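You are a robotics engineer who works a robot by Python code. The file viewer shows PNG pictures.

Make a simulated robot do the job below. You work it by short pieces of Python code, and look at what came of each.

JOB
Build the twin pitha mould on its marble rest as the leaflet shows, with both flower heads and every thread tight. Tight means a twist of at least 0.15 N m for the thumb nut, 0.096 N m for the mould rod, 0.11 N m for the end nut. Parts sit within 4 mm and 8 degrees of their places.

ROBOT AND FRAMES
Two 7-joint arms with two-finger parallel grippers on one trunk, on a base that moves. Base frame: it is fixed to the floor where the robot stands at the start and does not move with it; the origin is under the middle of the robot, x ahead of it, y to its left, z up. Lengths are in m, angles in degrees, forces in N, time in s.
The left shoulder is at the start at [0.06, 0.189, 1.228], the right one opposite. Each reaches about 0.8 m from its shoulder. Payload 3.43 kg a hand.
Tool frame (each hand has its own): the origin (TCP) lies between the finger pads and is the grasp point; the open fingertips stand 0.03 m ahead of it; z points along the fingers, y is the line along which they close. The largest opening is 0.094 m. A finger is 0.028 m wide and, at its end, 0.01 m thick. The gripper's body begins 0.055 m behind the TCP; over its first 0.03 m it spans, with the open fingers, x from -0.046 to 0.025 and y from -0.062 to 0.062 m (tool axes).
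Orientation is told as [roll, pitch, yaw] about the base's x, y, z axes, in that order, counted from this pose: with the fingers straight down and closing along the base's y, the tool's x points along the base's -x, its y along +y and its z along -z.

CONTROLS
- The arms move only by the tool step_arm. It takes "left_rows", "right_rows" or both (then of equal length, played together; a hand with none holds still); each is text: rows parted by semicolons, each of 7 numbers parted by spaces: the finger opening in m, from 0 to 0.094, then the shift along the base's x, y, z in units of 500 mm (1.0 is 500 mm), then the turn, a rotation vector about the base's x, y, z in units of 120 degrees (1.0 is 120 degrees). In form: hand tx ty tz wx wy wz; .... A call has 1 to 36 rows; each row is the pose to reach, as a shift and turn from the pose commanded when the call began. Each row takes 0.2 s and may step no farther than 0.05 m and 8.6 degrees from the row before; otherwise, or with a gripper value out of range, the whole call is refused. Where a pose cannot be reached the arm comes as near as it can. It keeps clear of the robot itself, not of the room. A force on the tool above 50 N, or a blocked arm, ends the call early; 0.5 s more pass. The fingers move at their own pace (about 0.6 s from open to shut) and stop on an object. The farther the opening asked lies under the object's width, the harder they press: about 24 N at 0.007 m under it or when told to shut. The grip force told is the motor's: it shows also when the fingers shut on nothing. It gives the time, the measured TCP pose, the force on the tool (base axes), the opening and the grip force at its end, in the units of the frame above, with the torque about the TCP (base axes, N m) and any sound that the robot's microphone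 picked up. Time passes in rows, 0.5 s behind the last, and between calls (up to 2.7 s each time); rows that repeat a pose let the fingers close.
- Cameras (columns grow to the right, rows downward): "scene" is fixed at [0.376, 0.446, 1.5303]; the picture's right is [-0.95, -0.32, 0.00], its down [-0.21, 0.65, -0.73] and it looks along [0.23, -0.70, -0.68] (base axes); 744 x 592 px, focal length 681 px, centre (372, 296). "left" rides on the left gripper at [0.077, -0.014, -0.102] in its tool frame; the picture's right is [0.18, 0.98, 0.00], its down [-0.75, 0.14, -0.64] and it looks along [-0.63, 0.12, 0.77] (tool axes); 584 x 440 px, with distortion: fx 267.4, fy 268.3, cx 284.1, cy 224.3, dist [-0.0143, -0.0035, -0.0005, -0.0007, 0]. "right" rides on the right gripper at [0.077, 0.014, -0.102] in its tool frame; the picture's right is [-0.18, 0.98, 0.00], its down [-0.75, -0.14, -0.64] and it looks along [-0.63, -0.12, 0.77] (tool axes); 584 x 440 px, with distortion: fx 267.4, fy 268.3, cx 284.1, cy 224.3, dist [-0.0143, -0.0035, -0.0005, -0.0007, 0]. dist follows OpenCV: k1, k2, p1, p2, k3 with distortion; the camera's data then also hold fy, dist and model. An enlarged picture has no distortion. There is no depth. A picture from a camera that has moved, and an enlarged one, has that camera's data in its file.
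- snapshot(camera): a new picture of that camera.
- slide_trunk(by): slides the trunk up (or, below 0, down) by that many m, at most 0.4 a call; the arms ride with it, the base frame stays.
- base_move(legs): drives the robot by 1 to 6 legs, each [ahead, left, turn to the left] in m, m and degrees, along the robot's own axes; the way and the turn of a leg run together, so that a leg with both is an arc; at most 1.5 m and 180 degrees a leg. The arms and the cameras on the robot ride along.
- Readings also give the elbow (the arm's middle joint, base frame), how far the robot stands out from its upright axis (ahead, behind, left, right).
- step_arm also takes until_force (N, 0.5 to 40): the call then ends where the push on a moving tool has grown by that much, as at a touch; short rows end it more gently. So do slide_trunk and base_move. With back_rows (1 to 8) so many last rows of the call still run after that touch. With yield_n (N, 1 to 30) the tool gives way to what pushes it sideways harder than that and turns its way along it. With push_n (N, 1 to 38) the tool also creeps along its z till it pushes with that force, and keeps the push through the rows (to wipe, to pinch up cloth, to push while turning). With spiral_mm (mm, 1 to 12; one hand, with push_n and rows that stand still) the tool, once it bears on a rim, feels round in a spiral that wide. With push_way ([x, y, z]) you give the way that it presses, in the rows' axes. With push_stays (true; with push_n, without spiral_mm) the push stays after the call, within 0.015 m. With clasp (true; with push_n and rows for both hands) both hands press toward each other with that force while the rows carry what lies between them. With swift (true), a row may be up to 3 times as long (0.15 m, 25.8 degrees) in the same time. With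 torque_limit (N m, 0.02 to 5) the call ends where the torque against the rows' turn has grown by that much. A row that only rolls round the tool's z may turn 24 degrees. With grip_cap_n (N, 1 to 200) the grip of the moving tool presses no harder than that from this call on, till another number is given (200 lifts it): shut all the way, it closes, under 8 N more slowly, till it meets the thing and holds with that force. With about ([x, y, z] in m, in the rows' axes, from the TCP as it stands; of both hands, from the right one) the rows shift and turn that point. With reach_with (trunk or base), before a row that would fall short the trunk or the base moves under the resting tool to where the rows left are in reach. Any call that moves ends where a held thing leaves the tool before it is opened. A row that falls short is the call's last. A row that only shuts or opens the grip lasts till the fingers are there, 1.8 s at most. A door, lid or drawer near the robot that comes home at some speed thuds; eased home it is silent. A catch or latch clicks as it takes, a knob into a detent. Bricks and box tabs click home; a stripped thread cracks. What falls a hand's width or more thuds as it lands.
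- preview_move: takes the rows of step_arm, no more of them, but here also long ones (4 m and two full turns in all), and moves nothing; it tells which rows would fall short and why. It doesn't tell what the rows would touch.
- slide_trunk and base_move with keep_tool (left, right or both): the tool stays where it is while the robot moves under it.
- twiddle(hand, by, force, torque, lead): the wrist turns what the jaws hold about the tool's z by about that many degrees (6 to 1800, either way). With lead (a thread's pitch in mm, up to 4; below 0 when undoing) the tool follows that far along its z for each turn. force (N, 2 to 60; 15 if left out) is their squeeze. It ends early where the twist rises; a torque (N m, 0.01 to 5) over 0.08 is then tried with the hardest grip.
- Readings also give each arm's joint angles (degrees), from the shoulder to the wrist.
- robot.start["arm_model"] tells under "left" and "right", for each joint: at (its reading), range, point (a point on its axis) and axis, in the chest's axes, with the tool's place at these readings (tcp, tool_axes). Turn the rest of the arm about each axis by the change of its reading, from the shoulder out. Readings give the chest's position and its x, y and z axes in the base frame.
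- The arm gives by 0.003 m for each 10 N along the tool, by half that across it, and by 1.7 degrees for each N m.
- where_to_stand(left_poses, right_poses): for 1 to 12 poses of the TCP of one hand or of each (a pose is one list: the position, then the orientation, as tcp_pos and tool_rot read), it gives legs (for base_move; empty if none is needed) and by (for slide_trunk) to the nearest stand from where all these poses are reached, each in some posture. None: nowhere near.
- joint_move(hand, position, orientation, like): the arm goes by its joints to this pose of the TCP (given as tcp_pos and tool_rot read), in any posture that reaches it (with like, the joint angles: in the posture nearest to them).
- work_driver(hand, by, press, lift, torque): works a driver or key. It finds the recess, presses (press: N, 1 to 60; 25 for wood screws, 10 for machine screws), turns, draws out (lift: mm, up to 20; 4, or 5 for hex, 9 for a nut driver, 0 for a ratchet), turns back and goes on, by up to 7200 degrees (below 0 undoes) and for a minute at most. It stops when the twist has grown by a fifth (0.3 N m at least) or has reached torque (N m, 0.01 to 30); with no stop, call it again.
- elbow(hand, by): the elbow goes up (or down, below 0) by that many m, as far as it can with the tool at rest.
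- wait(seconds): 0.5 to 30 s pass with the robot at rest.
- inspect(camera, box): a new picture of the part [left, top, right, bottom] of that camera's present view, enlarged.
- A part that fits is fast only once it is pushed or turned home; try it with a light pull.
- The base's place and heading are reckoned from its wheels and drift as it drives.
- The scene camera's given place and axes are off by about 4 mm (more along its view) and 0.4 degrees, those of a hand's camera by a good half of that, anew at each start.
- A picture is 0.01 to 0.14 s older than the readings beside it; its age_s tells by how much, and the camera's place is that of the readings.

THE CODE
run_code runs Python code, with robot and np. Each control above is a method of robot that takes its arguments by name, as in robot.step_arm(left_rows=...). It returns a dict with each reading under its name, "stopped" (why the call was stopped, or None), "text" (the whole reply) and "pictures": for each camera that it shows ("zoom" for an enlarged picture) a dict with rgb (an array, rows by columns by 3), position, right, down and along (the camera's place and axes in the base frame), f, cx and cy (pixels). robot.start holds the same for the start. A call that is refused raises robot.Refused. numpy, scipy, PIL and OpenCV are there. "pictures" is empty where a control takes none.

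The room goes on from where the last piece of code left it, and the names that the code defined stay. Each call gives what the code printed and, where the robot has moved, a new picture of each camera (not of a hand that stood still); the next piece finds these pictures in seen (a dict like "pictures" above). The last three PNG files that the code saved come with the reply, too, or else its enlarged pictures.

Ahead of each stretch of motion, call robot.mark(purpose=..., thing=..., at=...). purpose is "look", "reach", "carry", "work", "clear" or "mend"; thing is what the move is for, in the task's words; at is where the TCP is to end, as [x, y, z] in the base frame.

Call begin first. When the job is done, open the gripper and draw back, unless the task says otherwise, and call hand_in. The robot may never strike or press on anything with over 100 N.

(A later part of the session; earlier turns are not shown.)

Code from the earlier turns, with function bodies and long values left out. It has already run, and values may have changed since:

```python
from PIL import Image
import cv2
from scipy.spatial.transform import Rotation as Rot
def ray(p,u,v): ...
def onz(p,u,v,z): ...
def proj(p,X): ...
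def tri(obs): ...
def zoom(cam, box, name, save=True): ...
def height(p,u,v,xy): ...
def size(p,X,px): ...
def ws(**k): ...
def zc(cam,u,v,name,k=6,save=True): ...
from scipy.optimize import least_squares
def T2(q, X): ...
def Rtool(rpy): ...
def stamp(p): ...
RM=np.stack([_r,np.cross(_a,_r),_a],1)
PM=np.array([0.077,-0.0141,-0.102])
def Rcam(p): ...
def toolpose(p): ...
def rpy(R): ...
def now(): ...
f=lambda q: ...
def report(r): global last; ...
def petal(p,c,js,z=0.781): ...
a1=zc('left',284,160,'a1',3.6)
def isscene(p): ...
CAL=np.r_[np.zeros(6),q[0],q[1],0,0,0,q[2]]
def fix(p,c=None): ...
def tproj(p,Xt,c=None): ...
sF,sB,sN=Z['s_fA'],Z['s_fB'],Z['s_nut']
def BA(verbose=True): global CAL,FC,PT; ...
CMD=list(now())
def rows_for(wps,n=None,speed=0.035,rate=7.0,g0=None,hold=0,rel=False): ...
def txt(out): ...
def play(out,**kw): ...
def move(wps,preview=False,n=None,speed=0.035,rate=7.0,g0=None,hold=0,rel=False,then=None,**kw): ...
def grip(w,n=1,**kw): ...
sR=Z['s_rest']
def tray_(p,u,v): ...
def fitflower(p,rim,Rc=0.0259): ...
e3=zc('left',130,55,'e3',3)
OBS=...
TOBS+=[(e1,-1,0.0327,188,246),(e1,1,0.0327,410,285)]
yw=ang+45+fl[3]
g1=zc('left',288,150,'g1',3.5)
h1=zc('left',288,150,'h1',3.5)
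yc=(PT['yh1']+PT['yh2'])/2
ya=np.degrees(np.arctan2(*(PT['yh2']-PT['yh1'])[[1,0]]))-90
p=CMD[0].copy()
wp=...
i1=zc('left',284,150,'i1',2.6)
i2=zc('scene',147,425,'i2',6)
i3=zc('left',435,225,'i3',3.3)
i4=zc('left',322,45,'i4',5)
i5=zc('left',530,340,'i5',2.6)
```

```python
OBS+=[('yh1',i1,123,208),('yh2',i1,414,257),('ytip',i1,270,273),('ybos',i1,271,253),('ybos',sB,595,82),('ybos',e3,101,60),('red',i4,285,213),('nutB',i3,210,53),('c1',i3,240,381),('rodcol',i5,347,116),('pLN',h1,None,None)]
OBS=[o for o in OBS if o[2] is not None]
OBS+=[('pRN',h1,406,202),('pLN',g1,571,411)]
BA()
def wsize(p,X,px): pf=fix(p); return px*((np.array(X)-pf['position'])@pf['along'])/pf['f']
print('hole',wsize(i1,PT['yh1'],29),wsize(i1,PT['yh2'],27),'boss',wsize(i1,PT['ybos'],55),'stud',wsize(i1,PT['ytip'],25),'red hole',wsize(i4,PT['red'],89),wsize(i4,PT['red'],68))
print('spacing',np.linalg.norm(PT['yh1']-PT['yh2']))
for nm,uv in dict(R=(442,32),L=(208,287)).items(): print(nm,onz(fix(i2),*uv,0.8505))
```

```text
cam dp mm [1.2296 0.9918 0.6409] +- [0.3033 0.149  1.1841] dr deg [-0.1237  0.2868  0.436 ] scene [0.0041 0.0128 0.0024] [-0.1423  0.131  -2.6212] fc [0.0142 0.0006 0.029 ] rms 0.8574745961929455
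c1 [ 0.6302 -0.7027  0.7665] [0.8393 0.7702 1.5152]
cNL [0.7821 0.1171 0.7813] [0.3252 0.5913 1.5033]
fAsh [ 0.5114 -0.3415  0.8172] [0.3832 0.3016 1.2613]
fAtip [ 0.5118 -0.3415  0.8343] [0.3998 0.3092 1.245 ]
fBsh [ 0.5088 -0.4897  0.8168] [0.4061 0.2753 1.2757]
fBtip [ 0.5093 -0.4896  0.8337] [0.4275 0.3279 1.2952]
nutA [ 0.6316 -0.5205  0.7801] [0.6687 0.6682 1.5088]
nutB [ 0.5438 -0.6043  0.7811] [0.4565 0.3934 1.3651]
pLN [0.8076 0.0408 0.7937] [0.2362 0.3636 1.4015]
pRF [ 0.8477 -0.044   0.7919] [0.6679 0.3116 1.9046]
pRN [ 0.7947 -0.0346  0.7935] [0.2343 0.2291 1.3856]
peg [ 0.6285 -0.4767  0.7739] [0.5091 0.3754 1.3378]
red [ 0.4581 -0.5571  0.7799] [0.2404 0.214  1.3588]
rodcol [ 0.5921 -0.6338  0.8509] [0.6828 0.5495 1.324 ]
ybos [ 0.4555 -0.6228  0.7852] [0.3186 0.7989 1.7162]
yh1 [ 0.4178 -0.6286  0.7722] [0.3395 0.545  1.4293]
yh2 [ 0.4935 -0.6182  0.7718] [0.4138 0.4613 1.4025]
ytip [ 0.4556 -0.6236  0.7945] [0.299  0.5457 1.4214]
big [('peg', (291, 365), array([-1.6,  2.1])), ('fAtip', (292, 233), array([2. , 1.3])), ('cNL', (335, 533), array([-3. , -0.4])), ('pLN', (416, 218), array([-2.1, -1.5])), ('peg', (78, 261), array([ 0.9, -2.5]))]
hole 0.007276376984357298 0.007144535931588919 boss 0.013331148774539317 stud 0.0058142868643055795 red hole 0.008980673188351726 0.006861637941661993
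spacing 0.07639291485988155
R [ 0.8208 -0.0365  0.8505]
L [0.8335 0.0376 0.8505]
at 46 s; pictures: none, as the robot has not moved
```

```python
yc=np.array([0.4556,-0.6234]);ya=np.degrees(np.arctan2(*(PT['yh2']-PT['yh1'])[[1,0]]))-90
move([([yc[0],yc[1],0.8035],ya,0.026)],speed=0.012,rel=True,hold=1)
j1=zc('left',284,175,'j1',2.8)
```

```text
t 46.7 stopped None | tcp [ 0.4562 -0.6221  0.8047] rpy [  0.1   -0.1  -81.81] | read [0.4546, -0.6212, 0.8053] F [-0.7, 0.5, 0.7] T [0.01, 0.0, -0.01] w 0.0254 gf 0.0 J [15.8, 75.2, 7.1, 77.1, 0.3, 20.5, -3.3] chest [0.1863, -0.1121, 1.2254]
["left joints allow a turn about the tool's z of: [170.0, -170.0]"]
   meas-cmd mm [ 2.6 -0.  -1.7] [ 0.45 -0.18  0.57]
at 47 s; pictures: scene, left, j1.png
```

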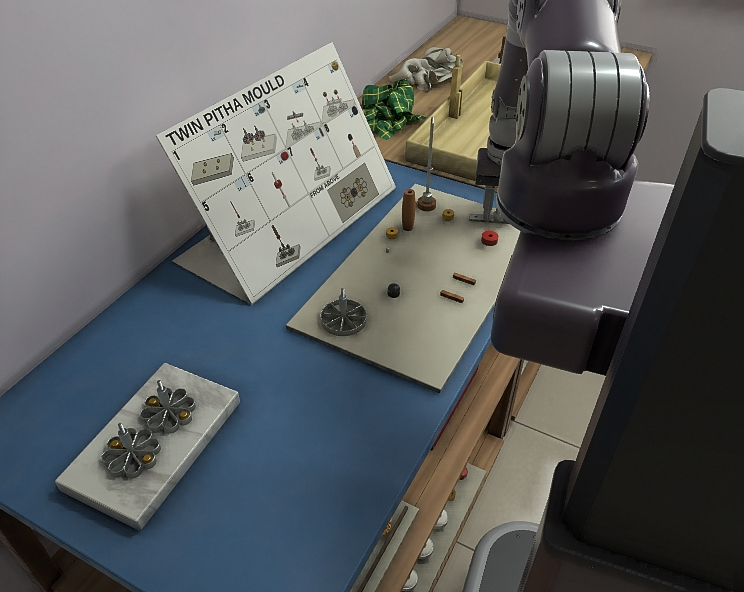

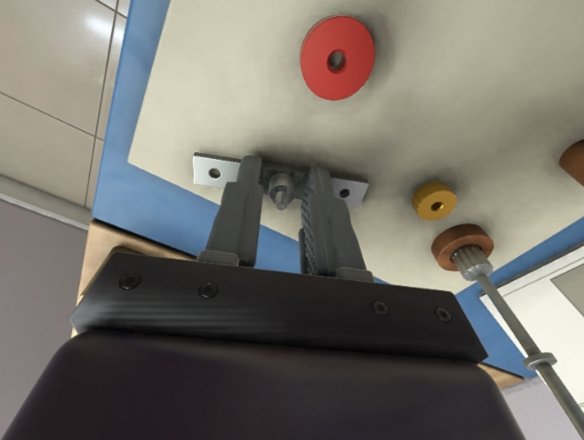

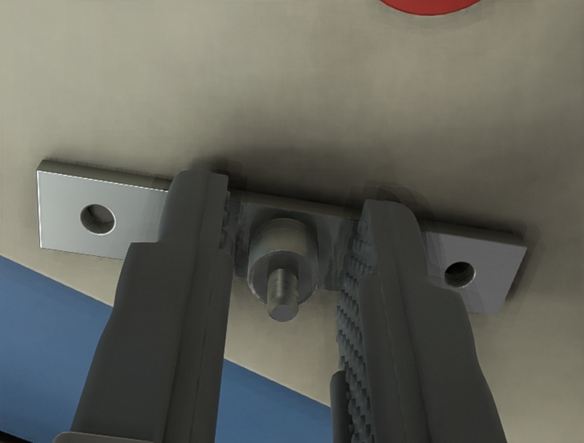

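```python
def tonz(p,u,v,z):
    o,d=tray_(p,u,v);return o+d*(z-o[2])/d[2]
def holes(p,a,b,sp=0.0761):
    z=0.033
    for _ in range(5):
        A,B=tonz(p,*a,z),tonz(p,*b,z);o=tray_(p,*a)[0];z=o[2]+(z-o[2])*sp/np.linalg.norm(A-B)
    print('holes in tool',A,B,'mid',(A+B)/2,'ang',np.degrees(np.arctan2(B[0]-A[0],B[1]-A[1])));return A,B
holes(j1,(98,219),(459,274))
OBS+=[('yh1',j1,98,219),('yh2',j1,459,274),('ytip',j1,283,313)]
p=CMD[0].copy();e=rpy(CMD[1])
move([(p+[-0.0005,-0.001,-0.001],e,0.02)],n=1,then=0.0)
j2=zc('left',284,175,'j2',2.8)
j3=zc('left',440,225,'j3',3.3)
```

```text
holes in tool [-0.0013 -0.0381  0.0326] [-0.0012  0.038   0.0326] mid [-0.0013 -0.      0.0326] ang 0.05633744103149604
t 47.4 stopped None | tcp [ 0.4536 -0.6219  0.8049] rpy [ -0.04   0.02 -82.38] | read [0.453, -0.6221, 0.8059] F [0.7, -0.7, 0.0] T [0.0, 0.01, -0.01] w 0.0129 gf 23.9 J [15.6, 75.3, 7.0, 76.9, 0.2, 20.7, -3.5] chest [0.1863, -0.1121, 1.2253]
["left joints allow a turn about the tool's z of: [170.0, -170.0]"]
   meas-cmd mm [ 0.5  1.1 -0.5] [ 0.55 -0.02 -0.01]
at 47 s; pictures: scene, left, j2.png, j3.png
```

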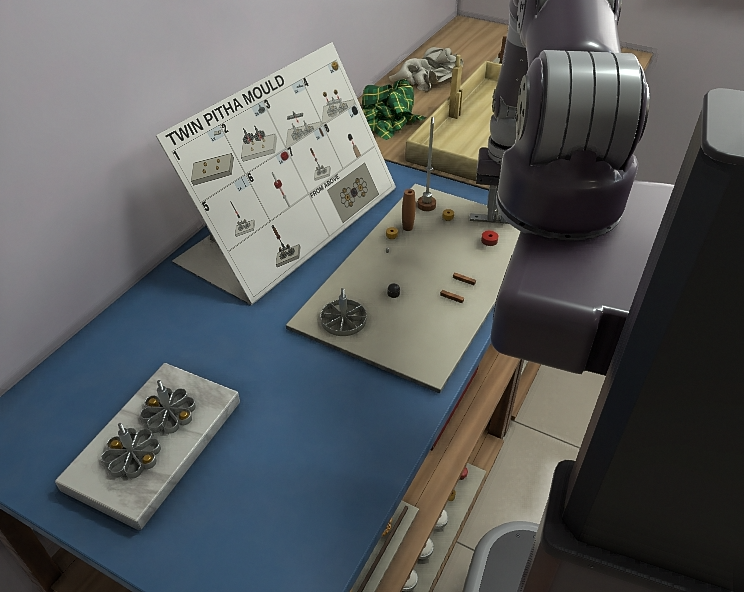

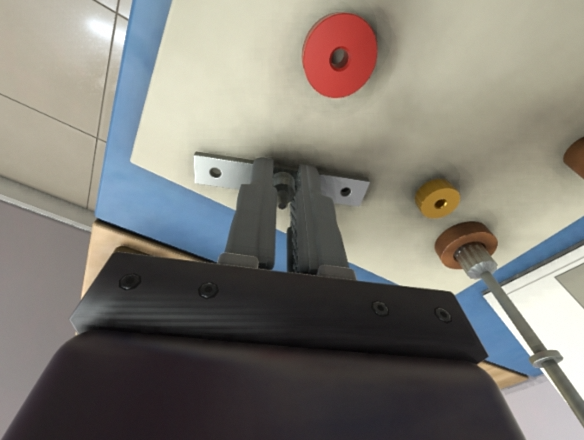

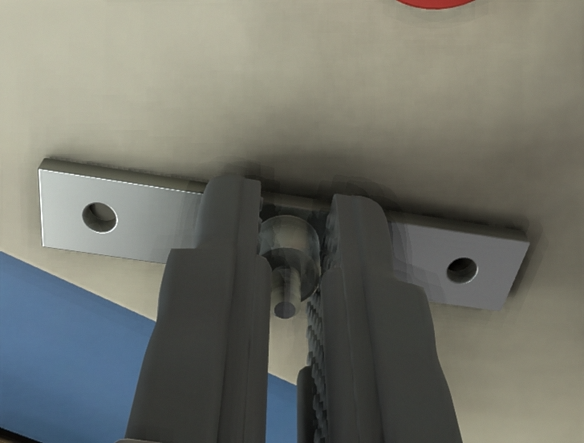

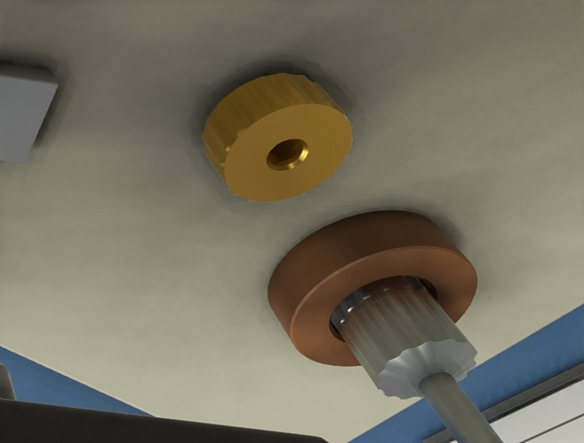

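```python
hA,hB=holes(j2,(100,217),(462,270))
OBS+=[('nutB',j3,287,154)]
mid=np.array([0.8275,0.0003]);yw=-9.7
robot.mark(purpose="carry", thing="yoke bar", at=[float(mid[0]),float(mid[1]),0.872])
p=CMD[0].copy()
wp=[([p[0],p[1]+0.003,0.85],ya,0),([0.50,-0.47,0.92],ya+18,0),([0.62,-0.25,0.935],ya+45,0),([mid[0]-0.03,mid[1]-0.035,0.93],yw-2,0),([mid[0],mid[1],0.914],yw,0)]
move(wp,hold=3)
k1=zc('left',284,155,'k1',3)
k2=zc('scene',132,395,'k2',6)
```

```text
holes in tool [-0.0009 -0.0377  0.0327] [-0.0002  0.0384  0.0327] mid [-0.0005  0.0003  0.0327] ang 0.4711047115760693
t 53.5 stopped None | tcp [0.8303 0.0006 0.9117] rpy [-0.08  0.41 -9.78] | read [0.8285, 0.0007, 0.9129] F [0.1, -0.4, -1.0] T [0.0, 0.01, -0.02] w 0.0129 gf 23.7 J [116.8, 67.7, 0.5, 75.5, -0.1, 36.7, -31.7] chest [0.1886, -0.1099, 1.2275]
["left joints allow a turn about the tool's z of: [140.0, -200.0]"]
   meas-cmd mm [ 2.8  0.3 -2.3] [-0.01  0.41 -0.08]
at 54 s; pictures: scene, left, k1.png, k2.png
```

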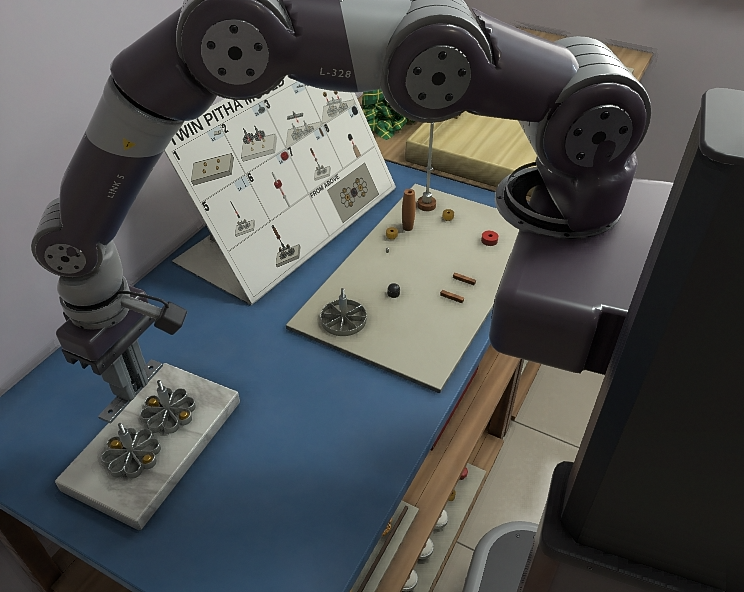

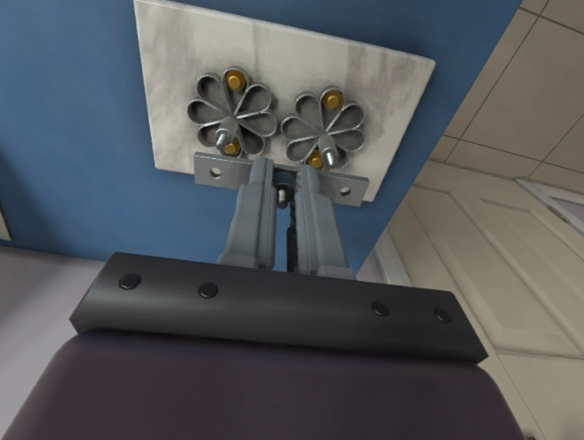

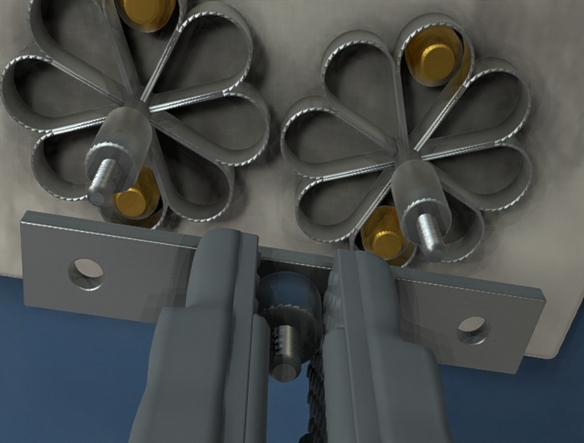

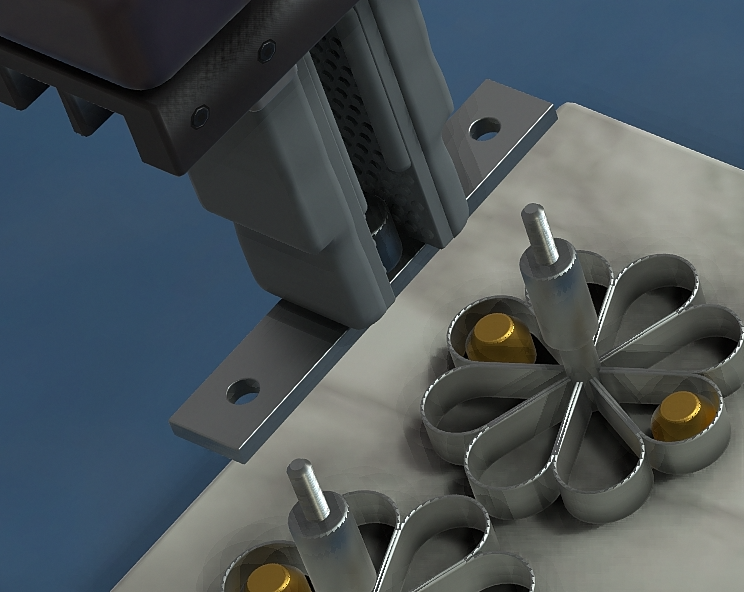

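```python
from PIL import ImageDraw
def crops(items,name,h=30,k=6):
    """items: (pic,u,v); tiles centred on u,v with ticks each 10 px"""
    n=len(items);cols=min(n,4);rows=(n+cols-1)//cols;T=(2*h+1)*k
    im=Image.new('RGB',(cols*(T+6),rows*(T+6)))
    for i,(p,u,v) in enumerate(items):
        M=np.array([[1/k,0,u-h-0.5+0.5/k],[0,1/k,v-h-0.5+0.5/k]])
        t=cv2.warpAffine(p['rgb'],M,(T,T),flags=cv2.INTER_CUBIC|cv2.WARP_INVERSE_MAP)
        lo,hi=np.percentile(t,0.5),np.percentile(t,97);t=(np.clip((t-lo)/(hi-lo+1),0,1)**0.8*255).astype(np.uint8)
        t=Image.fromarray(t);d=ImageDraw.Draw(t);c=T//2
        for j in range(-h//5*5,h+1,5):
            for a,b in ((c+j*k,c),(c,c+j*k)): d.ellipse([a-1,b-1,a+1,b+1],fill=(0,255,0) if j else (255,0,0))
        d.text((3,3),"%.0f,%.0f"%(u,v),fill=(255,255,0))
        im.paste(t,((i%cols)*(T+6),(i//cols)*(T+6)))
    im.save(name+'.png')
crops([(k1,86,274),(k1,473,331),(k1,97,198),(k1,435,254),(k2,485,128),(k2,243,391),(k2,532,211),(k2,298,466)],'cr',h=24,k=6)
```

```text
at 54 s; pictures: cr.png
```

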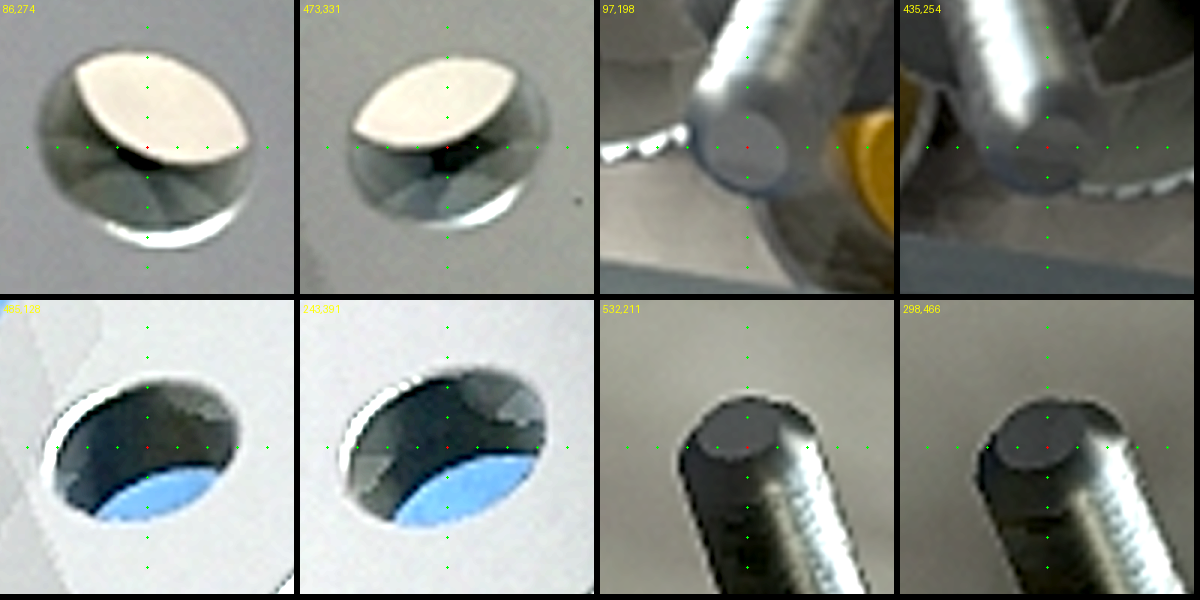

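```python
OBS+=[('khR',k1,86,274.1),('khL',k1,473.3,330.1),('tR',k1,97,198.6),('tL',k1,435.6,254.3),('khR',k2,484,128.2),('khL',k2,242.3,390.7),('tR',k2,530.3,208.7),('tL',k2,296.8,464.3),('pLN',k1,438,62),('pLF',k1,387,246),('pRF',k1,131,204),('pLF',sR,163,358)]
BA(False)
for k in ('khR','khL','tR','tL','pLF','pLN','pRF','pRN'): print(k,PT[k])
def T(*o): 
    X,r=tri([(fix(p),u,v) for p,u,v in o]);print('   ',X,r);return X
hR=T((k1,86,274.1),(k2,484,128.2));hL=T((k1,473.3,330.1),(k2,242.3,390.7));tR=T((k1,97,198.6),(k2,530.3,208.7));tL=T((k1,435.6,254.3),(k2,296.8,464.3))
print('dR',(tR-hR)*1e3,'dL',(tL-hL)*1e3,'sp',np.linalg.norm(hR-hL),np.linalg.norm(tR-tL))
az=lambda v:np.degrees(np.arctan2(v[1],v[0]))
print(az(hL-hR),az(tL-tR))
t_,R_=toolpose(k1);print(t_,rpy(R_));HT=[R_.T@(h-t_) for h in (hR,hL)];print(HT)
```

```text
cam dp mm [0.8058 0.8116 0.148 ] +- [0.2556 0.1373 1.1677] dr deg [-0.1518  0.3998  0.4702] scene [0.0038 0.0113 0.0038] [-0.0514  0.0896 -2.6334] fc [0.0137 0.0006 0.0293] rms 0.9159654117184828
big [('peg', (291, 365), array([-1.8,  2.1])), ('cNL', (335, 533), array([-2.9, -0.4])), ('pLN', (416, 218), array([-2.6, -1.4])), ('peg', (78, 261), array([ 0.9, -2.4])), ('pRN', (406, 202), array([-1.5,  2.2])), ('pLN', (571, 411), array([-0.5,  2.4])), ('nutB', (287, 154), array([-0.6,  2.3])), ('pLN', (438, 62), array([ 1.1, -2.4]))]
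khR [ 0.8268 -0.0379  0.876 ]
khL [0.8381 0.0386 0.8773]
tR [ 0.8238 -0.0406  0.8475]
tL [0.836  0.0348 0.8487]
pLF [0.8604 0.031  0.7939]
pLN [0.8077 0.0403 0.7951]
pRF [ 0.8472 -0.0439  0.794 ]
pRN [ 0.7948 -0.0347  0.7947]
    [ 0.8268 -0.0379  0.876 ] [0.18, 0.18]
    [0.8381 0.0386 0.8772] [0.14, 0.14]
    [ 0.8238 -0.0405  0.8475] [0.28, 0.28]
    [0.836  0.0348 0.8487] [0.01, 0.01]
dR [ -2.9928  -2.6182 -28.4742] dL [ -2.14    -3.7436 -28.5286] sp 0.07734290449382876 0.07636038302861582
81.58619888370045 80.82950623762174
[0.8303 0.0006 0.9117] [-0.0821  0.4056 -9.7788]
[array([-0.0033, -0.0385,  0.0358]), array([-0.0015,  0.0388,  0.0344])]
at 54 s; pictures: none, as the robot has not moved
```

```python
A,B=holes(k1,(86,274.1),(473.3,330.1));A2,B2=holes(k1,(97,198.6),(435.6,254.3))
print('hand only', R_@((A2+B2-A-B)/2)*1e3)
tgt=t_+np.array([-0.0026,-0.0032,-0.018]);yw=-9.78-0.7
move([([tgt[0]-0.0008,tgt[1],tgt[2]+0.006],yw,0),([tgt[0]-0.0008,tgt[1],tgt[2]],yw,0)],speed=0.005,hold=1)
print(tgt)
k3=zc('left',284,155,'k3',3)
k4=zc('scene',132,395,'k4',6)
```

```text
holes in tool [-0.0012 -0.038   0.0325] [-0.0005  0.0381  0.0325] mid [-0.0009  0.0001  0.0325] ang 0.5340695921375138
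holes in tool [ 0.     -0.0414  0.0626] [-0.      0.0347  0.0626] mid [ 0.     -0.0034  0.0626] ang -0.053131647420244475
hand only [ -1.6586  -3.249  -30.0715]
t 55.2 stopped None | tcp [ 0.828  -0.0024  0.8932] rpy [ -0.14   0.47 -10.23] | read [0.8278, -0.003, 0.8932] F [-0.7, 0.3, -1.2] T [-0.06, -0.06, -0.03] w 0.0129 gf 24.1 J [116.4, 69.8, 1.2, 74.3, -0.1, 35.1, -31.8] chest [0.1886, -0.11, 1.2275]
["left joints allow a turn about the tool's z of: [140.0, -200.0]"]
   meas-cmd mm [ 1.1  0.2 -0.5] [-0.05  0.48  0.25]
[ 0.8277 -0.0026  0.8937]
at 55 s; pictures: scene, left, k3.png, k4.png
```

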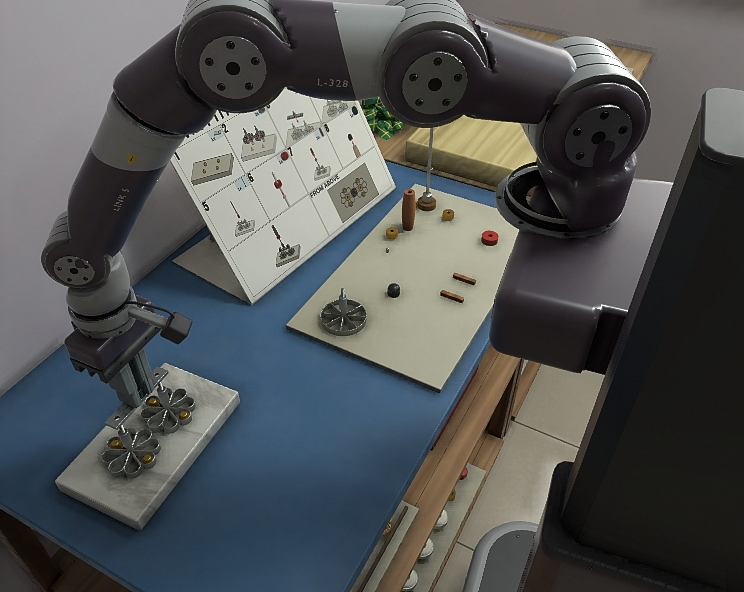

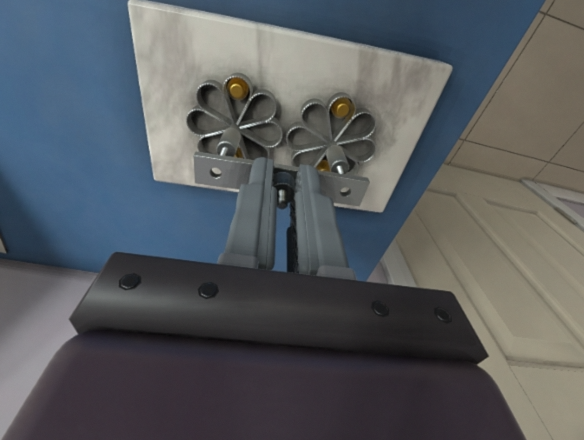

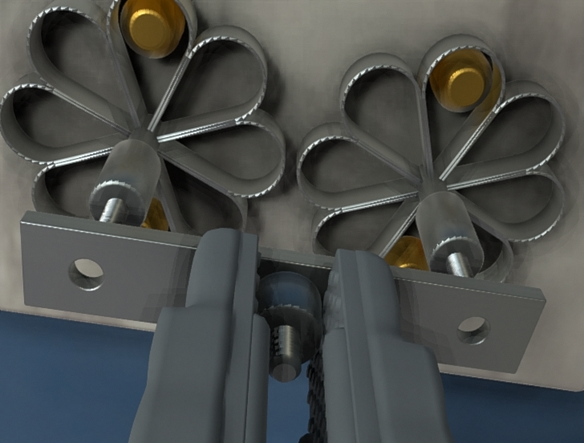

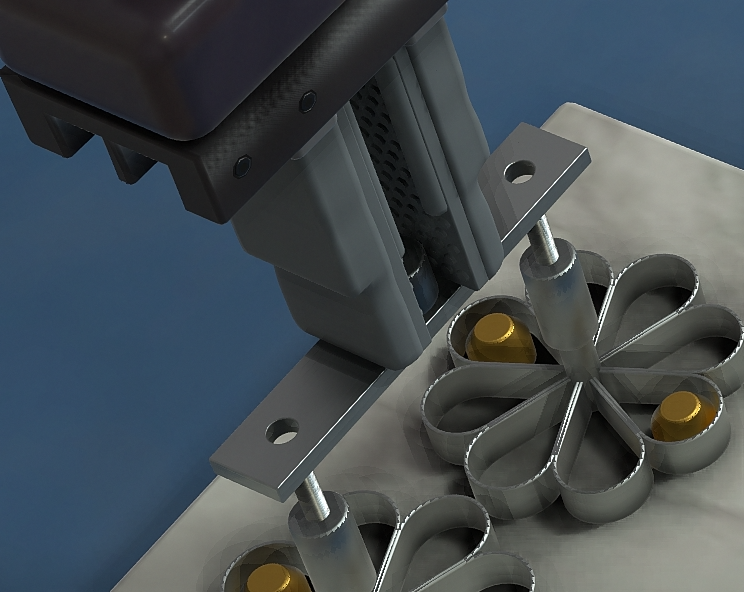

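```python
hR=T((k3,86,274.1),(k4,519,172));hL=T((k3,473.3,330.1),(k4,282,431))
print('dR',(tR-hR)*1e3,'dL',(tL-hL)*1e3)
d=((tR-hR)+(tL-hL))/2
if np.linalg.norm(d[:2])<0.0012:
    p=CMD[0].copy()
    r=move([(p+[d[0]*0.7,d[1]*0.7,-0.004],yw,0),(p+[d[0]*0.7,d[1]*0.7,-0.027],yw,0)],speed=0.003,until_force=6)
    k5=zc('left',284,155,'k5',3)
    k6=zc('scene',132,405,'k6',6)
```

```text
[ 0.823  -0.0401  0.8603] [0.52, 0.52]
    [0.8356 0.0352 0.8602] [0.3, 0.3]
dR [  0.7737  -0.4467 -12.7855] dL [  0.3652  -0.3328 -11.5106]
t 58.0 stopped stopped in row 11 (left hand): the force on the tool changed by as much as was asked; the commanded pose now lies on the row's line, as far along as the tool got | tcp [ 0.8282 -0.0022  0.8715] rpy [ -0.22   0.48 -10.29] | read [0.8271, -0.0012, 0.8714] F [-0.9, -1.3, -0.9] T [0.02, 0.05, 0.03] w 0.0129 gf 23.8 J [116.5, 73.3, 1.5, 71.3, -0.2, 34.4, -31.9] chest [0.1881, -0.1101, 1.2274]
["left joints allow a turn about the tool's z of: [140.0, -200.0]", "stopped in row 11 (left hand): the force on the tool changed by as much as was asked; the commanded pose now lies on the row's line, as far along as the tool got"]
   meas-cmd mm [0. 0. 0.] [0. 0. 0.]
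at 58 s; pictures: scene, left, k5.png, k6.png
```

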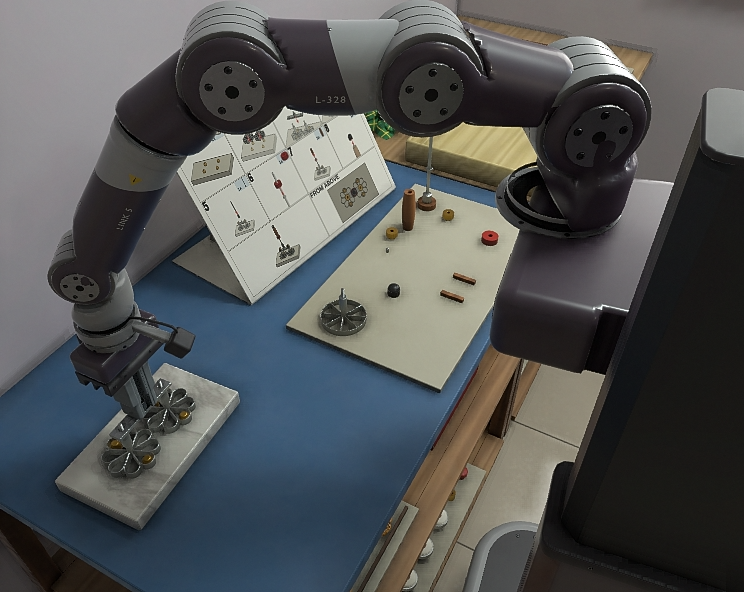

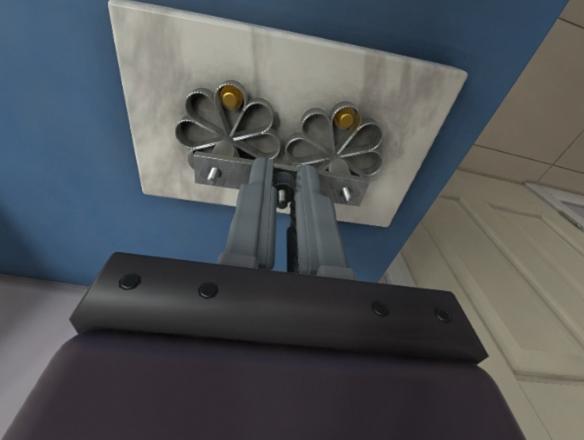

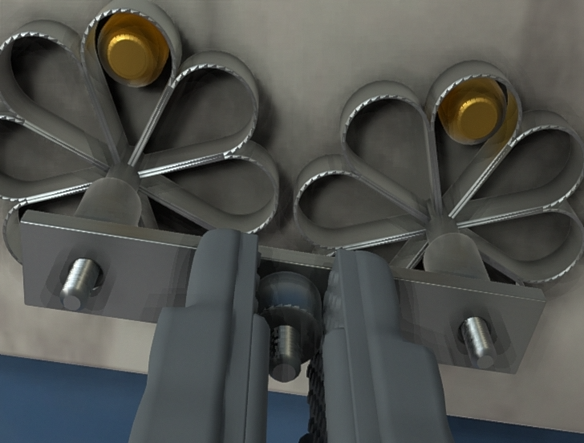

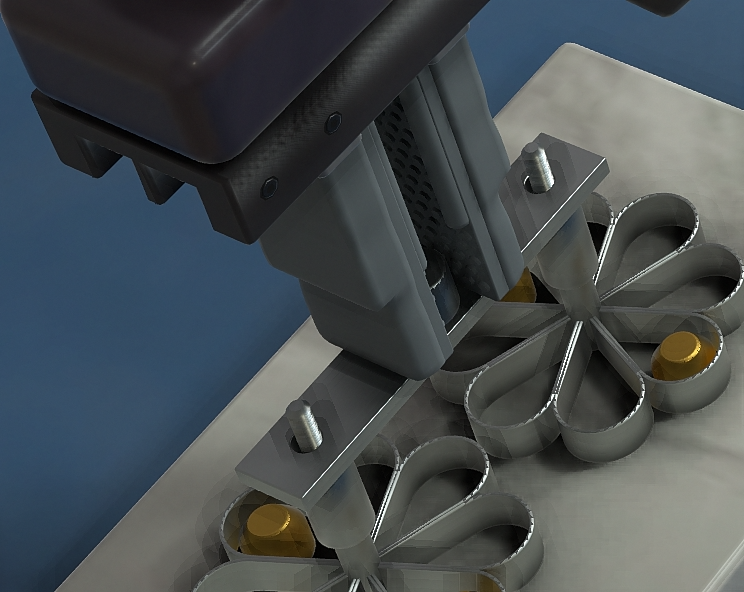

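```python
k7=zc('left',214,175,'k7',6,False);k8=zc('left',345,192,'k8',6,False)
im=np.hstack([cv2.resize(k7['rgb'][140:320,200:380],None,fx=3,fy=3,interpolation=cv2.INTER_CUBIC),cv2.resize(k8['rgb'][140:320,200:380],None,fx=3,fy=3,interpolation=cv2.INTER_CUBIC)])
Image.fromarray(im).save('thr.png')
def tonx(p,u,v,x):
    o,d=tray_(p,u,v);return o+d*(x-o[0])/d[0]
for uv in [(163,207),(100,200),(85,222),(62,288),(20,292),(0,375),(140,302),(162,312)]: print(uv,tonx(a1,*uv,0.014)*1e3)
print(k7['f'])
```

```text
(163, 207) [ 14.     -20.5616  28.899 ]
(100, 200) [ 14.     -29.5265  27.885 ]
(85, 222) [ 14.     -30.4811  20.5396]
(62, 288) [ 14.     -30.3922   2.5394]
(20, 292) [ 14.     -34.9941   0.1908]
(0, 375) [ 14.     -33.4925 -16.9143]
(140, 302) [ 14.     -20.7273   2.0149]
(162, 312) [ 14.     -17.8399   0.47  ]
1603.0
at 58 s; pictures: thr.png
```

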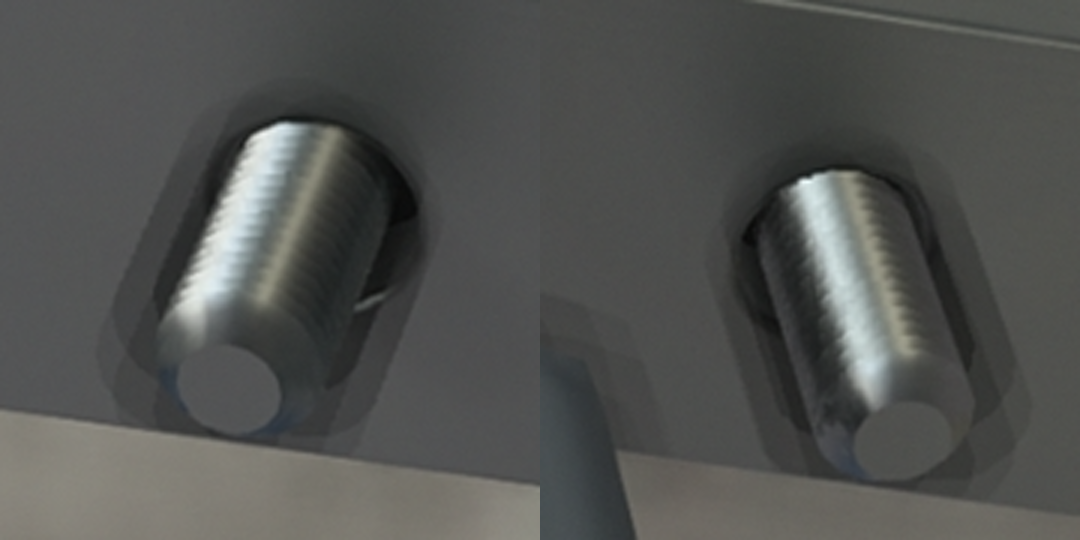

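```python
nA=PT['nutA'].copy();print(nA)
p=CMD[0].copy()
robot.mark(purpose="clear", thing="yoke bar", at=[float(p[0]),float(p[1]),0.92])
grip(0.032)
robot.mark(purpose="reach", thing="thumb nut", at=[float(nA[0]),float(nA[1]),0.801])
wp=[([p[0]-0.001,p[1]-0.001,0.915],yw,0.036),([p[0]-0.06,p[1]-0.07,0.935],yw+15,0.038),([0.66,-0.33,0.925],60,0.038),([nA[0]+0.002,nA[1]+0.02,0.885],83,0.038),([nA[0],nA[1],0.84],85,0.038)]
move(wp,preview=True)
move(wp,hold=2)
m1=zc('left',284,150,'m1',3.6)
m2=zc('scene',140,412,'m2',6)
```

```text
[ 0.6317 -0.5207  0.7802]
t 58.6 stopped None | tcp [ 0.8286 -0.0028  0.8696] rpy [ -0.24   0.46 -10.18] | read [0.8271, -0.0022, 0.8691] F [0.3, -0.1, -0.2] T [-0.02, 0.01, 0.02] w 0.0319 gf 0.0 J [116.4, 73.2, 1.6, 71.5, -0.2, 34.3, -31.8] chest [0.1885, -0.11, 1.2275]
["left joints allow a turn about the tool's z of: [140.0, -200.0]"]
   meas-cmd mm [ 0.4 -0.6 -1.9] [-0.02 -0.02  0.11]
20 rows: every row is in reach
t 63.7 stopped None | tcp [ 0.6333 -0.522   0.8386] rpy [ 0.2  -0.28 84.89] | read [0.6338, -0.5219, 0.8396] F [-0.1, 0.4, 0.5] T [0.01, -0.02, 0.0] w 0.0378 gf 0.0 J [42.8, 65.5, 13.7, 82.0, 0.0, 19.0, 136.8] chest [0.1866, -0.1112, 1.2296]
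["left joints allow a turn about the tool's z of: [310.0, -30.0]"]
   meas-cmd mm [ 1.6 -1.3 -1.4] [ 0.3   0.17 -0.11]
at 64 s; pictures: scene, left, m1.png, m2.png
```

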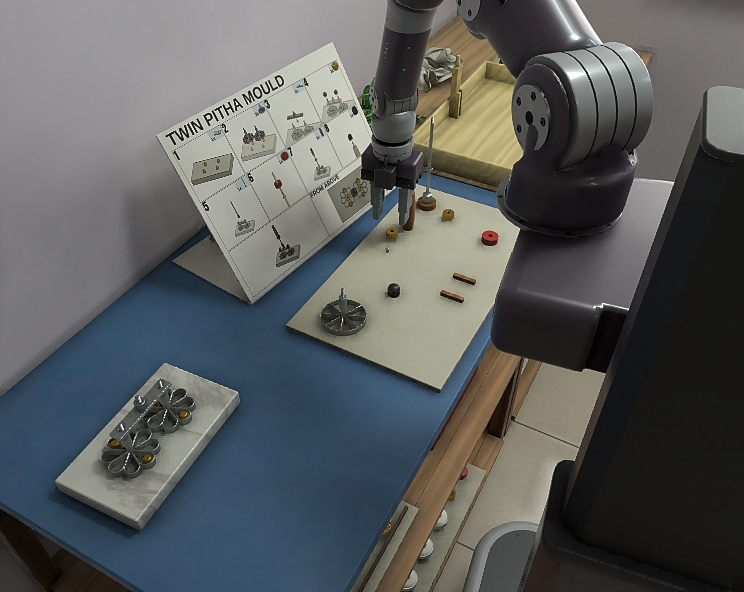

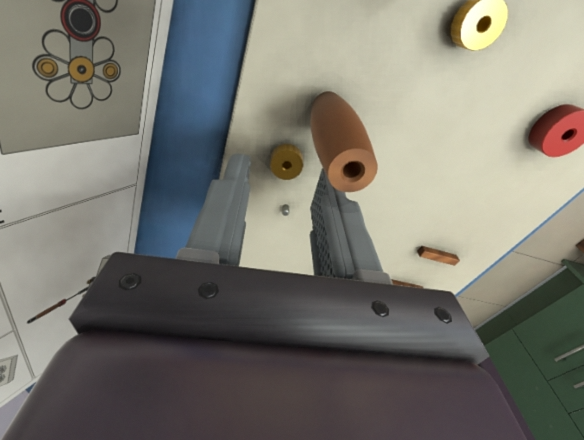

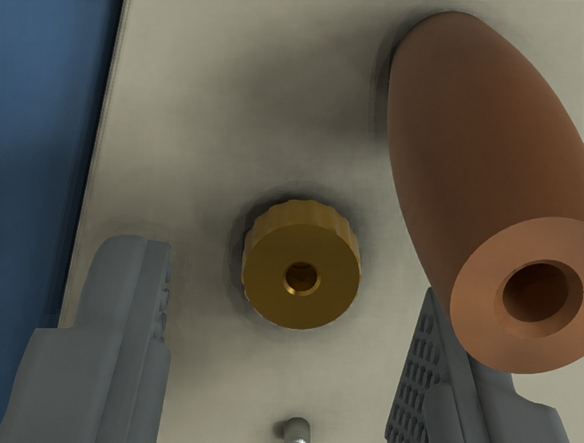

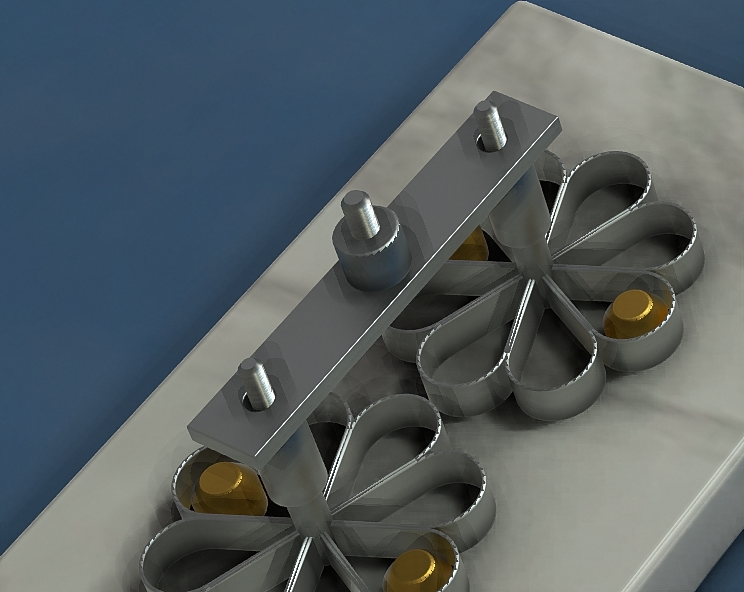

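```python
m3=zc('left',320,185,'m3',5)
m4=zc('left',510,78,'m4',2.8)
crops([(m1,301,278),(m4,205,69),(m4,445,376),(sN,234,387)],'cr',h=24,k=6)
```

```text
at 64 s; pictures: m3.png, m4.png, cr.png
```

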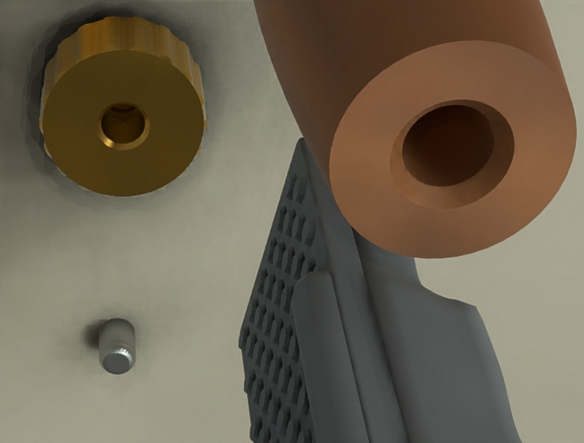

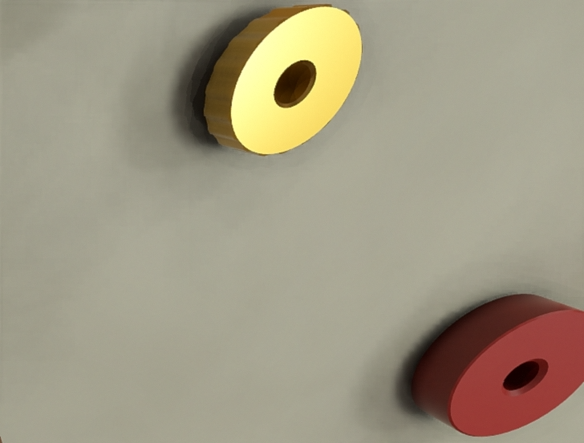

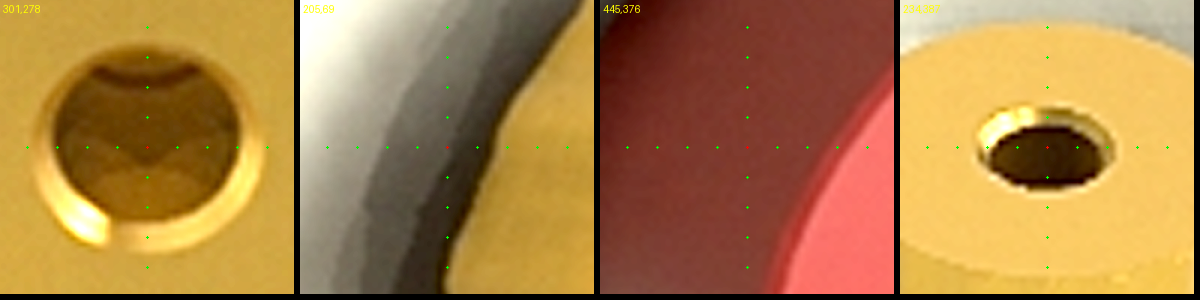

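```python
OBS+=[('nutA',m1,301.3,278),('nutA',m3,124,125),('peg',m3,117,363),('htop',m3,452,154),('htop',sN,339,156),('nutB',m4,295,83),('red',m4,525,376)]
TOBS+=[(m1,-1,0.0378,172,243),(m1,1,0.0378,429,288),(j1,-1,0.0254,228,176),(j1,1,0.0254,365,200),(k1,-1,0.0129,259,234),(k1,1,0.0129,338,250)]
from scipy.sparse import lil_matrix
VC={}
def vkey(p): return tuple(np.round(np.r_[p['position'],p['along']],4))
def BA(verbose=True,sp=0.0005,sr_=0.08):
    global CAL,PT,FC,VC
    names=sorted({o[0] for o in OBS}); views=sorted({vkey(o[1]) for o in OBS if not isscene(o[1])})
    X0=[PT[nm] if nm in PT else tri([(fix(p),u,v) for n_,p,u,v in OBS if n_==nm])[0] for nm in names]
    nv=len(views);pics={id(o[1]):o[1] for o in OBS};vi={i:(None if isscene(p) else views.index(vkey(p))) for i,p in pics.items()}
    ni=[names.index(o[0]) for o in OBS]
    def res(x):
        c=x[:12];fc=x[12:15];V=x[15:15+6*nv].reshape(-1,6);X=x[15+6*nv:].reshape(-1,3);r=[];cache={}
        for i,p in pics.items():
            cc=c.copy()
            if vi[i] is not None: cc[:6]+=V[vi[i]]
            cache[i]=fix(p,cc)
        for j,(nm,p,u,v) in zip(ni,OBS):
            pf=cache[id(p)];D=X[j]-pf['position'];zz=D@pf['along']
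            sig=np.hypot(1.2,p['f']*0.0001/np.linalg.norm(D))
            r+=[(pf['f']*(D@pf['right'])/zz+pf['cx']-u)/sig,(pf['f']*(D@pf['down'])/zz+pf['cy']-v)/sig]
        M=Rot.from_rotvec(c[3:6]).as_matrix()@RM
        for p,sg,w,u,v in TOBS:
            D=M.T@(np.array([fc[0],sg*(w/2+fc[1]),fc[2]])-PM-c[:3]);r+=[(p['f']*D[0]/D[2]+p['cx']-u)/1.5,(p['f']*D[1]/D[2]+p['cy']-v)/1.5]
        r+=list(c[:3]/0.002)+list(c[3:6]/np.radians(0.25))+[c[8]/0.004,c[9]/0.007,c[10]/0.007]+list((fc-[0.0138,0.0004,0.029])/[0.0004,0.0005,0.0007])
        r+=list((V/np.r_[[sp]*3,[np.radians(sr_)]*3]).ravel())
        return np.array(r)
    s=least_squares(res,np.r_[CAL,FC,np.zeros(6*nv),np.ravel(X0)],x_scale=0.001,loss='soft_l1',f_scale=2,max_nfev=12)
    CAL=s.x[:12];FC=s.x[12:15];PT=dict(zip(names,s.x[15+6*nv:].reshape(-1,3)));VC=dict(zip(views,s.x[15:15+6*nv].reshape(-1,6)))
    C=np.linalg.inv(s.jac.T@s.jac);sd=np.sqrt(np.diag(C))
    print('cam dp mm',CAL[:3]*1e3,'+-',sd[:3]*1e3,'dr deg',np.degrees(CAL[3:6]),'scene',CAL[6:9],np.degrees(CAL[9:]),'fc',FC,'rms',np.sqrt(np.mean(s.fun**2)))
    if verbose:
        for i,nm in enumerate(names): print(nm,PT[nm],np.round(sd[15+6*nv+3*i:18+6*nv+3*i]*1e3,1))
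        for k,v in VC.items(): print(k[:3],np.round(v[:3]*1e3,1),np.round(np.degrees(v[3:]),2))
    print('big',[(OBS[i][0],OBS[i][2:],np.round(s.fun[2*i:2*i+2],1)) for i in range(len(OBS)) if np.abs(s.fun[2*i:2*i+2]).max()>2])
BA()
def circ(p,pts,z=None,r=None,z0=0.03):
    """circle level in the tool frame; give z or r"""
    def res(x):
        zz=z if z is not None else x[2]; rr_=r if r is not None else x[2]
        return np.array([np.linalg.norm(tonz(p,u,v,zz)[:2]-x[:2])-rr_ for u,v in pts])*1e3
    s=least_squares(res,[0,0,0.01 if z is not None else z0],x_scale=1e-3);return s.x,s.fun.std()
t_,R_=toolpose(m1);zn=(R_.T@(PT['nutA']-t_))[2]
print('nut in tool',tonz(m1,301.3,278,zn),t_+R_@tonz(m1,301.3,278,zn),circ(m3,[(43,125),(203,122),(123,50),(124,196),(66,72),(181,70),(66,176),(180,176)],z=zn))
```

```text
cam dp mm [1.2307 0.8087 0.0048] +- [0.4178 0.2184 0.9619] dr deg [-0.0298  0.3327  0.2635] scene [0.0034 0.0108 0.0027] [-0.063   0.0584 -2.6401] fc [0.0139 0.0007 0.0294] rms 0.6054182266976968
c1 [ 0.6299 -0.7014  0.7669] [0.8 0.7 1.3]
cNL [0.7818 0.1164 0.7825] [0.5 0.7 1.3]
fAsh [ 0.5116 -0.3418  0.8174] [0.5 0.4 1.1]
fAtip [ 0.5119 -0.3418  0.8345] [0.5 0.4 1.1]
fBsh [ 0.5083 -0.4891  0.817 ] [0.4 0.3 1.1]
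fBtip [ 0.5087 -0.4891  0.8339] [0.4 0.4 1.1]
htop [ 0.6095 -0.5536  0.8472] [0.4 0.4 1.1]
khL [0.837  0.0388 0.8777] [0.6 0.5 1.3]
khR [ 0.8259 -0.0376  0.8764] [1.  0.7 2. ]
nutA [ 0.6313 -0.5198  0.7815] [0.4 0.4 1.1]
nutB [ 0.5436 -0.6035  0.7813] [0.4 0.3 1.1]
pLF [0.8594 0.0312 0.7945] [0.7 0.5 1.5]
pLN [0.8074 0.04   0.7949] [0.4 0.5 1.3]
pRF [ 0.8471 -0.0441  0.7938] [0.7 0.4 1.7]
pRN [ 0.7948 -0.035   0.7949] [0.4 0.4 1.4]
peg [ 0.6279 -0.4759  0.7751] [0.4 0.4 1.1]
red [ 0.4579 -0.5567  0.7801] [0.3 0.3 1.1]
rodcol [ 0.5915 -0.6325  0.8514] [0.6 0.5 1.1]
tL [0.8349 0.035  0.8492] [0.6 0.5 1.4]
tR [ 0.823  -0.0404  0.8478] [0.9 0.7 1.9]
ybos [ 0.4554 -0.6227  0.7848] [0.4 0.7 1.4]
yh1 [ 0.4178 -0.6286  0.7721] [0.4 0.5 1.2]
yh2 [ 0.4933 -0.6177  0.7719] [0.5 0.4 1.1]
ytip [ 0.4556 -0.6234  0.7945] [0.4 0.5 1.2]
(np.float64(0.1004), np.float64(-0.3738), np.float64(1.1421)) [-0.4  0.  -0.2] [ 0.01 -0.06  0.02]
(np.float64(0.4295), np.float64(-0.5475), np.float64(0.9069)) [-0.5 -0.  -0.3] [-0.01 -0.03  0.02]
(np.float64(0.4303), np.float64(-0.503), np.float64(0.9727)) [0.3 0.6 0.8] [-0.05  0.02 -0.02]
(np.float64(0.4311), np.float64(-0.5477), np.float64(0.9065)) [ 0.4 -0.6  0.3] [0.02 0.02 0.02]
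(np.float64(0.4344), np.float64(-0.5517), np.float64(0.9398)) [ 0.3  0.1 -0.2] [-0.01  0.   -0.02]
(np.float64(0.4471), np.float64(-0.3836), np.float64(0.9191)) [ 0.1 -0.7  0.2] [0.02 0.01 0.02]
(np.float64(0.4494), np.float64(-0.389), np.float64(0.9907)) [-0.   0.5 -0.4] [ 0.   -0.03 -0.  ]
(np.float64(0.6408), np.float64(-0.6005), np.float64(0.9402)) [ 0.1 -1.1  0.3] [0.06 0.03 0.01]
(np.float64(0.7528), np.float64(-0.0002), np.float64(1.0143)) [0.4 0.1 0. ] [ 0.01  0.08 -0.02]
(np.float64(0.7652), np.float64(-0.0925), np.float64(0.938)) [-0.7 -0.3 -0.2] [ 0.01 -0.04  0.01]
(np.float64(0.7656), np.float64(-0.0919), np.float64(0.9657)) [-0.5 -0.1 -0.2] [ 0.   -0.04  0.02]
(np.float64(0.7793), np.float64(-0.0237), np.float64(0.9787)) [ 0.2  0.2 -0. ] [-0.01  0.01 -0.01]
(np.float64(0.782), np.float64(-0.0207), np.float64(0.9361)) [ 0.3 -0.7  0.3] [0.03 0.02 0.01]
(np.float64(0.7827), np.float64(-0.0205), np.float64(0.9316)) [0.3 0.1 0.1] [ 0.    0.01 -0.02]
big [('cNL', (335, 533), array([-3.8, -0.2]))]
nut in tool [-0.002   0.0032  0.0571] [ 0.6301 -0.5194  0.7816] (array([-0.0021,  0.0033,  0.0106]), np.float64(0.09065013831736284))
at 64 s; pictures: none, as the robot has not moved
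```

```python
move([([0.6300,-0.5192,0.815],85,0.034),([0.6300,-0.5192,0.801],85,0.032)],speed=0.009,hold=1)
n1=zc('left',284,182,'n1',5)
```

```text
t 65.2 stopped None | tcp [ 0.6297 -0.5191  0.7993] rpy [ 0.24 -0.24 84.92] | read [0.6295, -0.5187, 0.8009] F [-0.5, 0.7, 0.7] T [-0.01, 0.01, -0.02] w 0.032 gf 0.0 J [42.6, 71.7, 14.2, 77.3, 0.3, 16.9, 136.7] chest [0.1867, -0.1112, 1.2296]
["left joints allow a turn about the tool's z of: [310.0, -30.0]"]
   meas-cmd mm [-0.3  0.1 -1.7] [ 0.26  0.22 -0.08]
at 65 s; pictures: scene, left, n1.png
```

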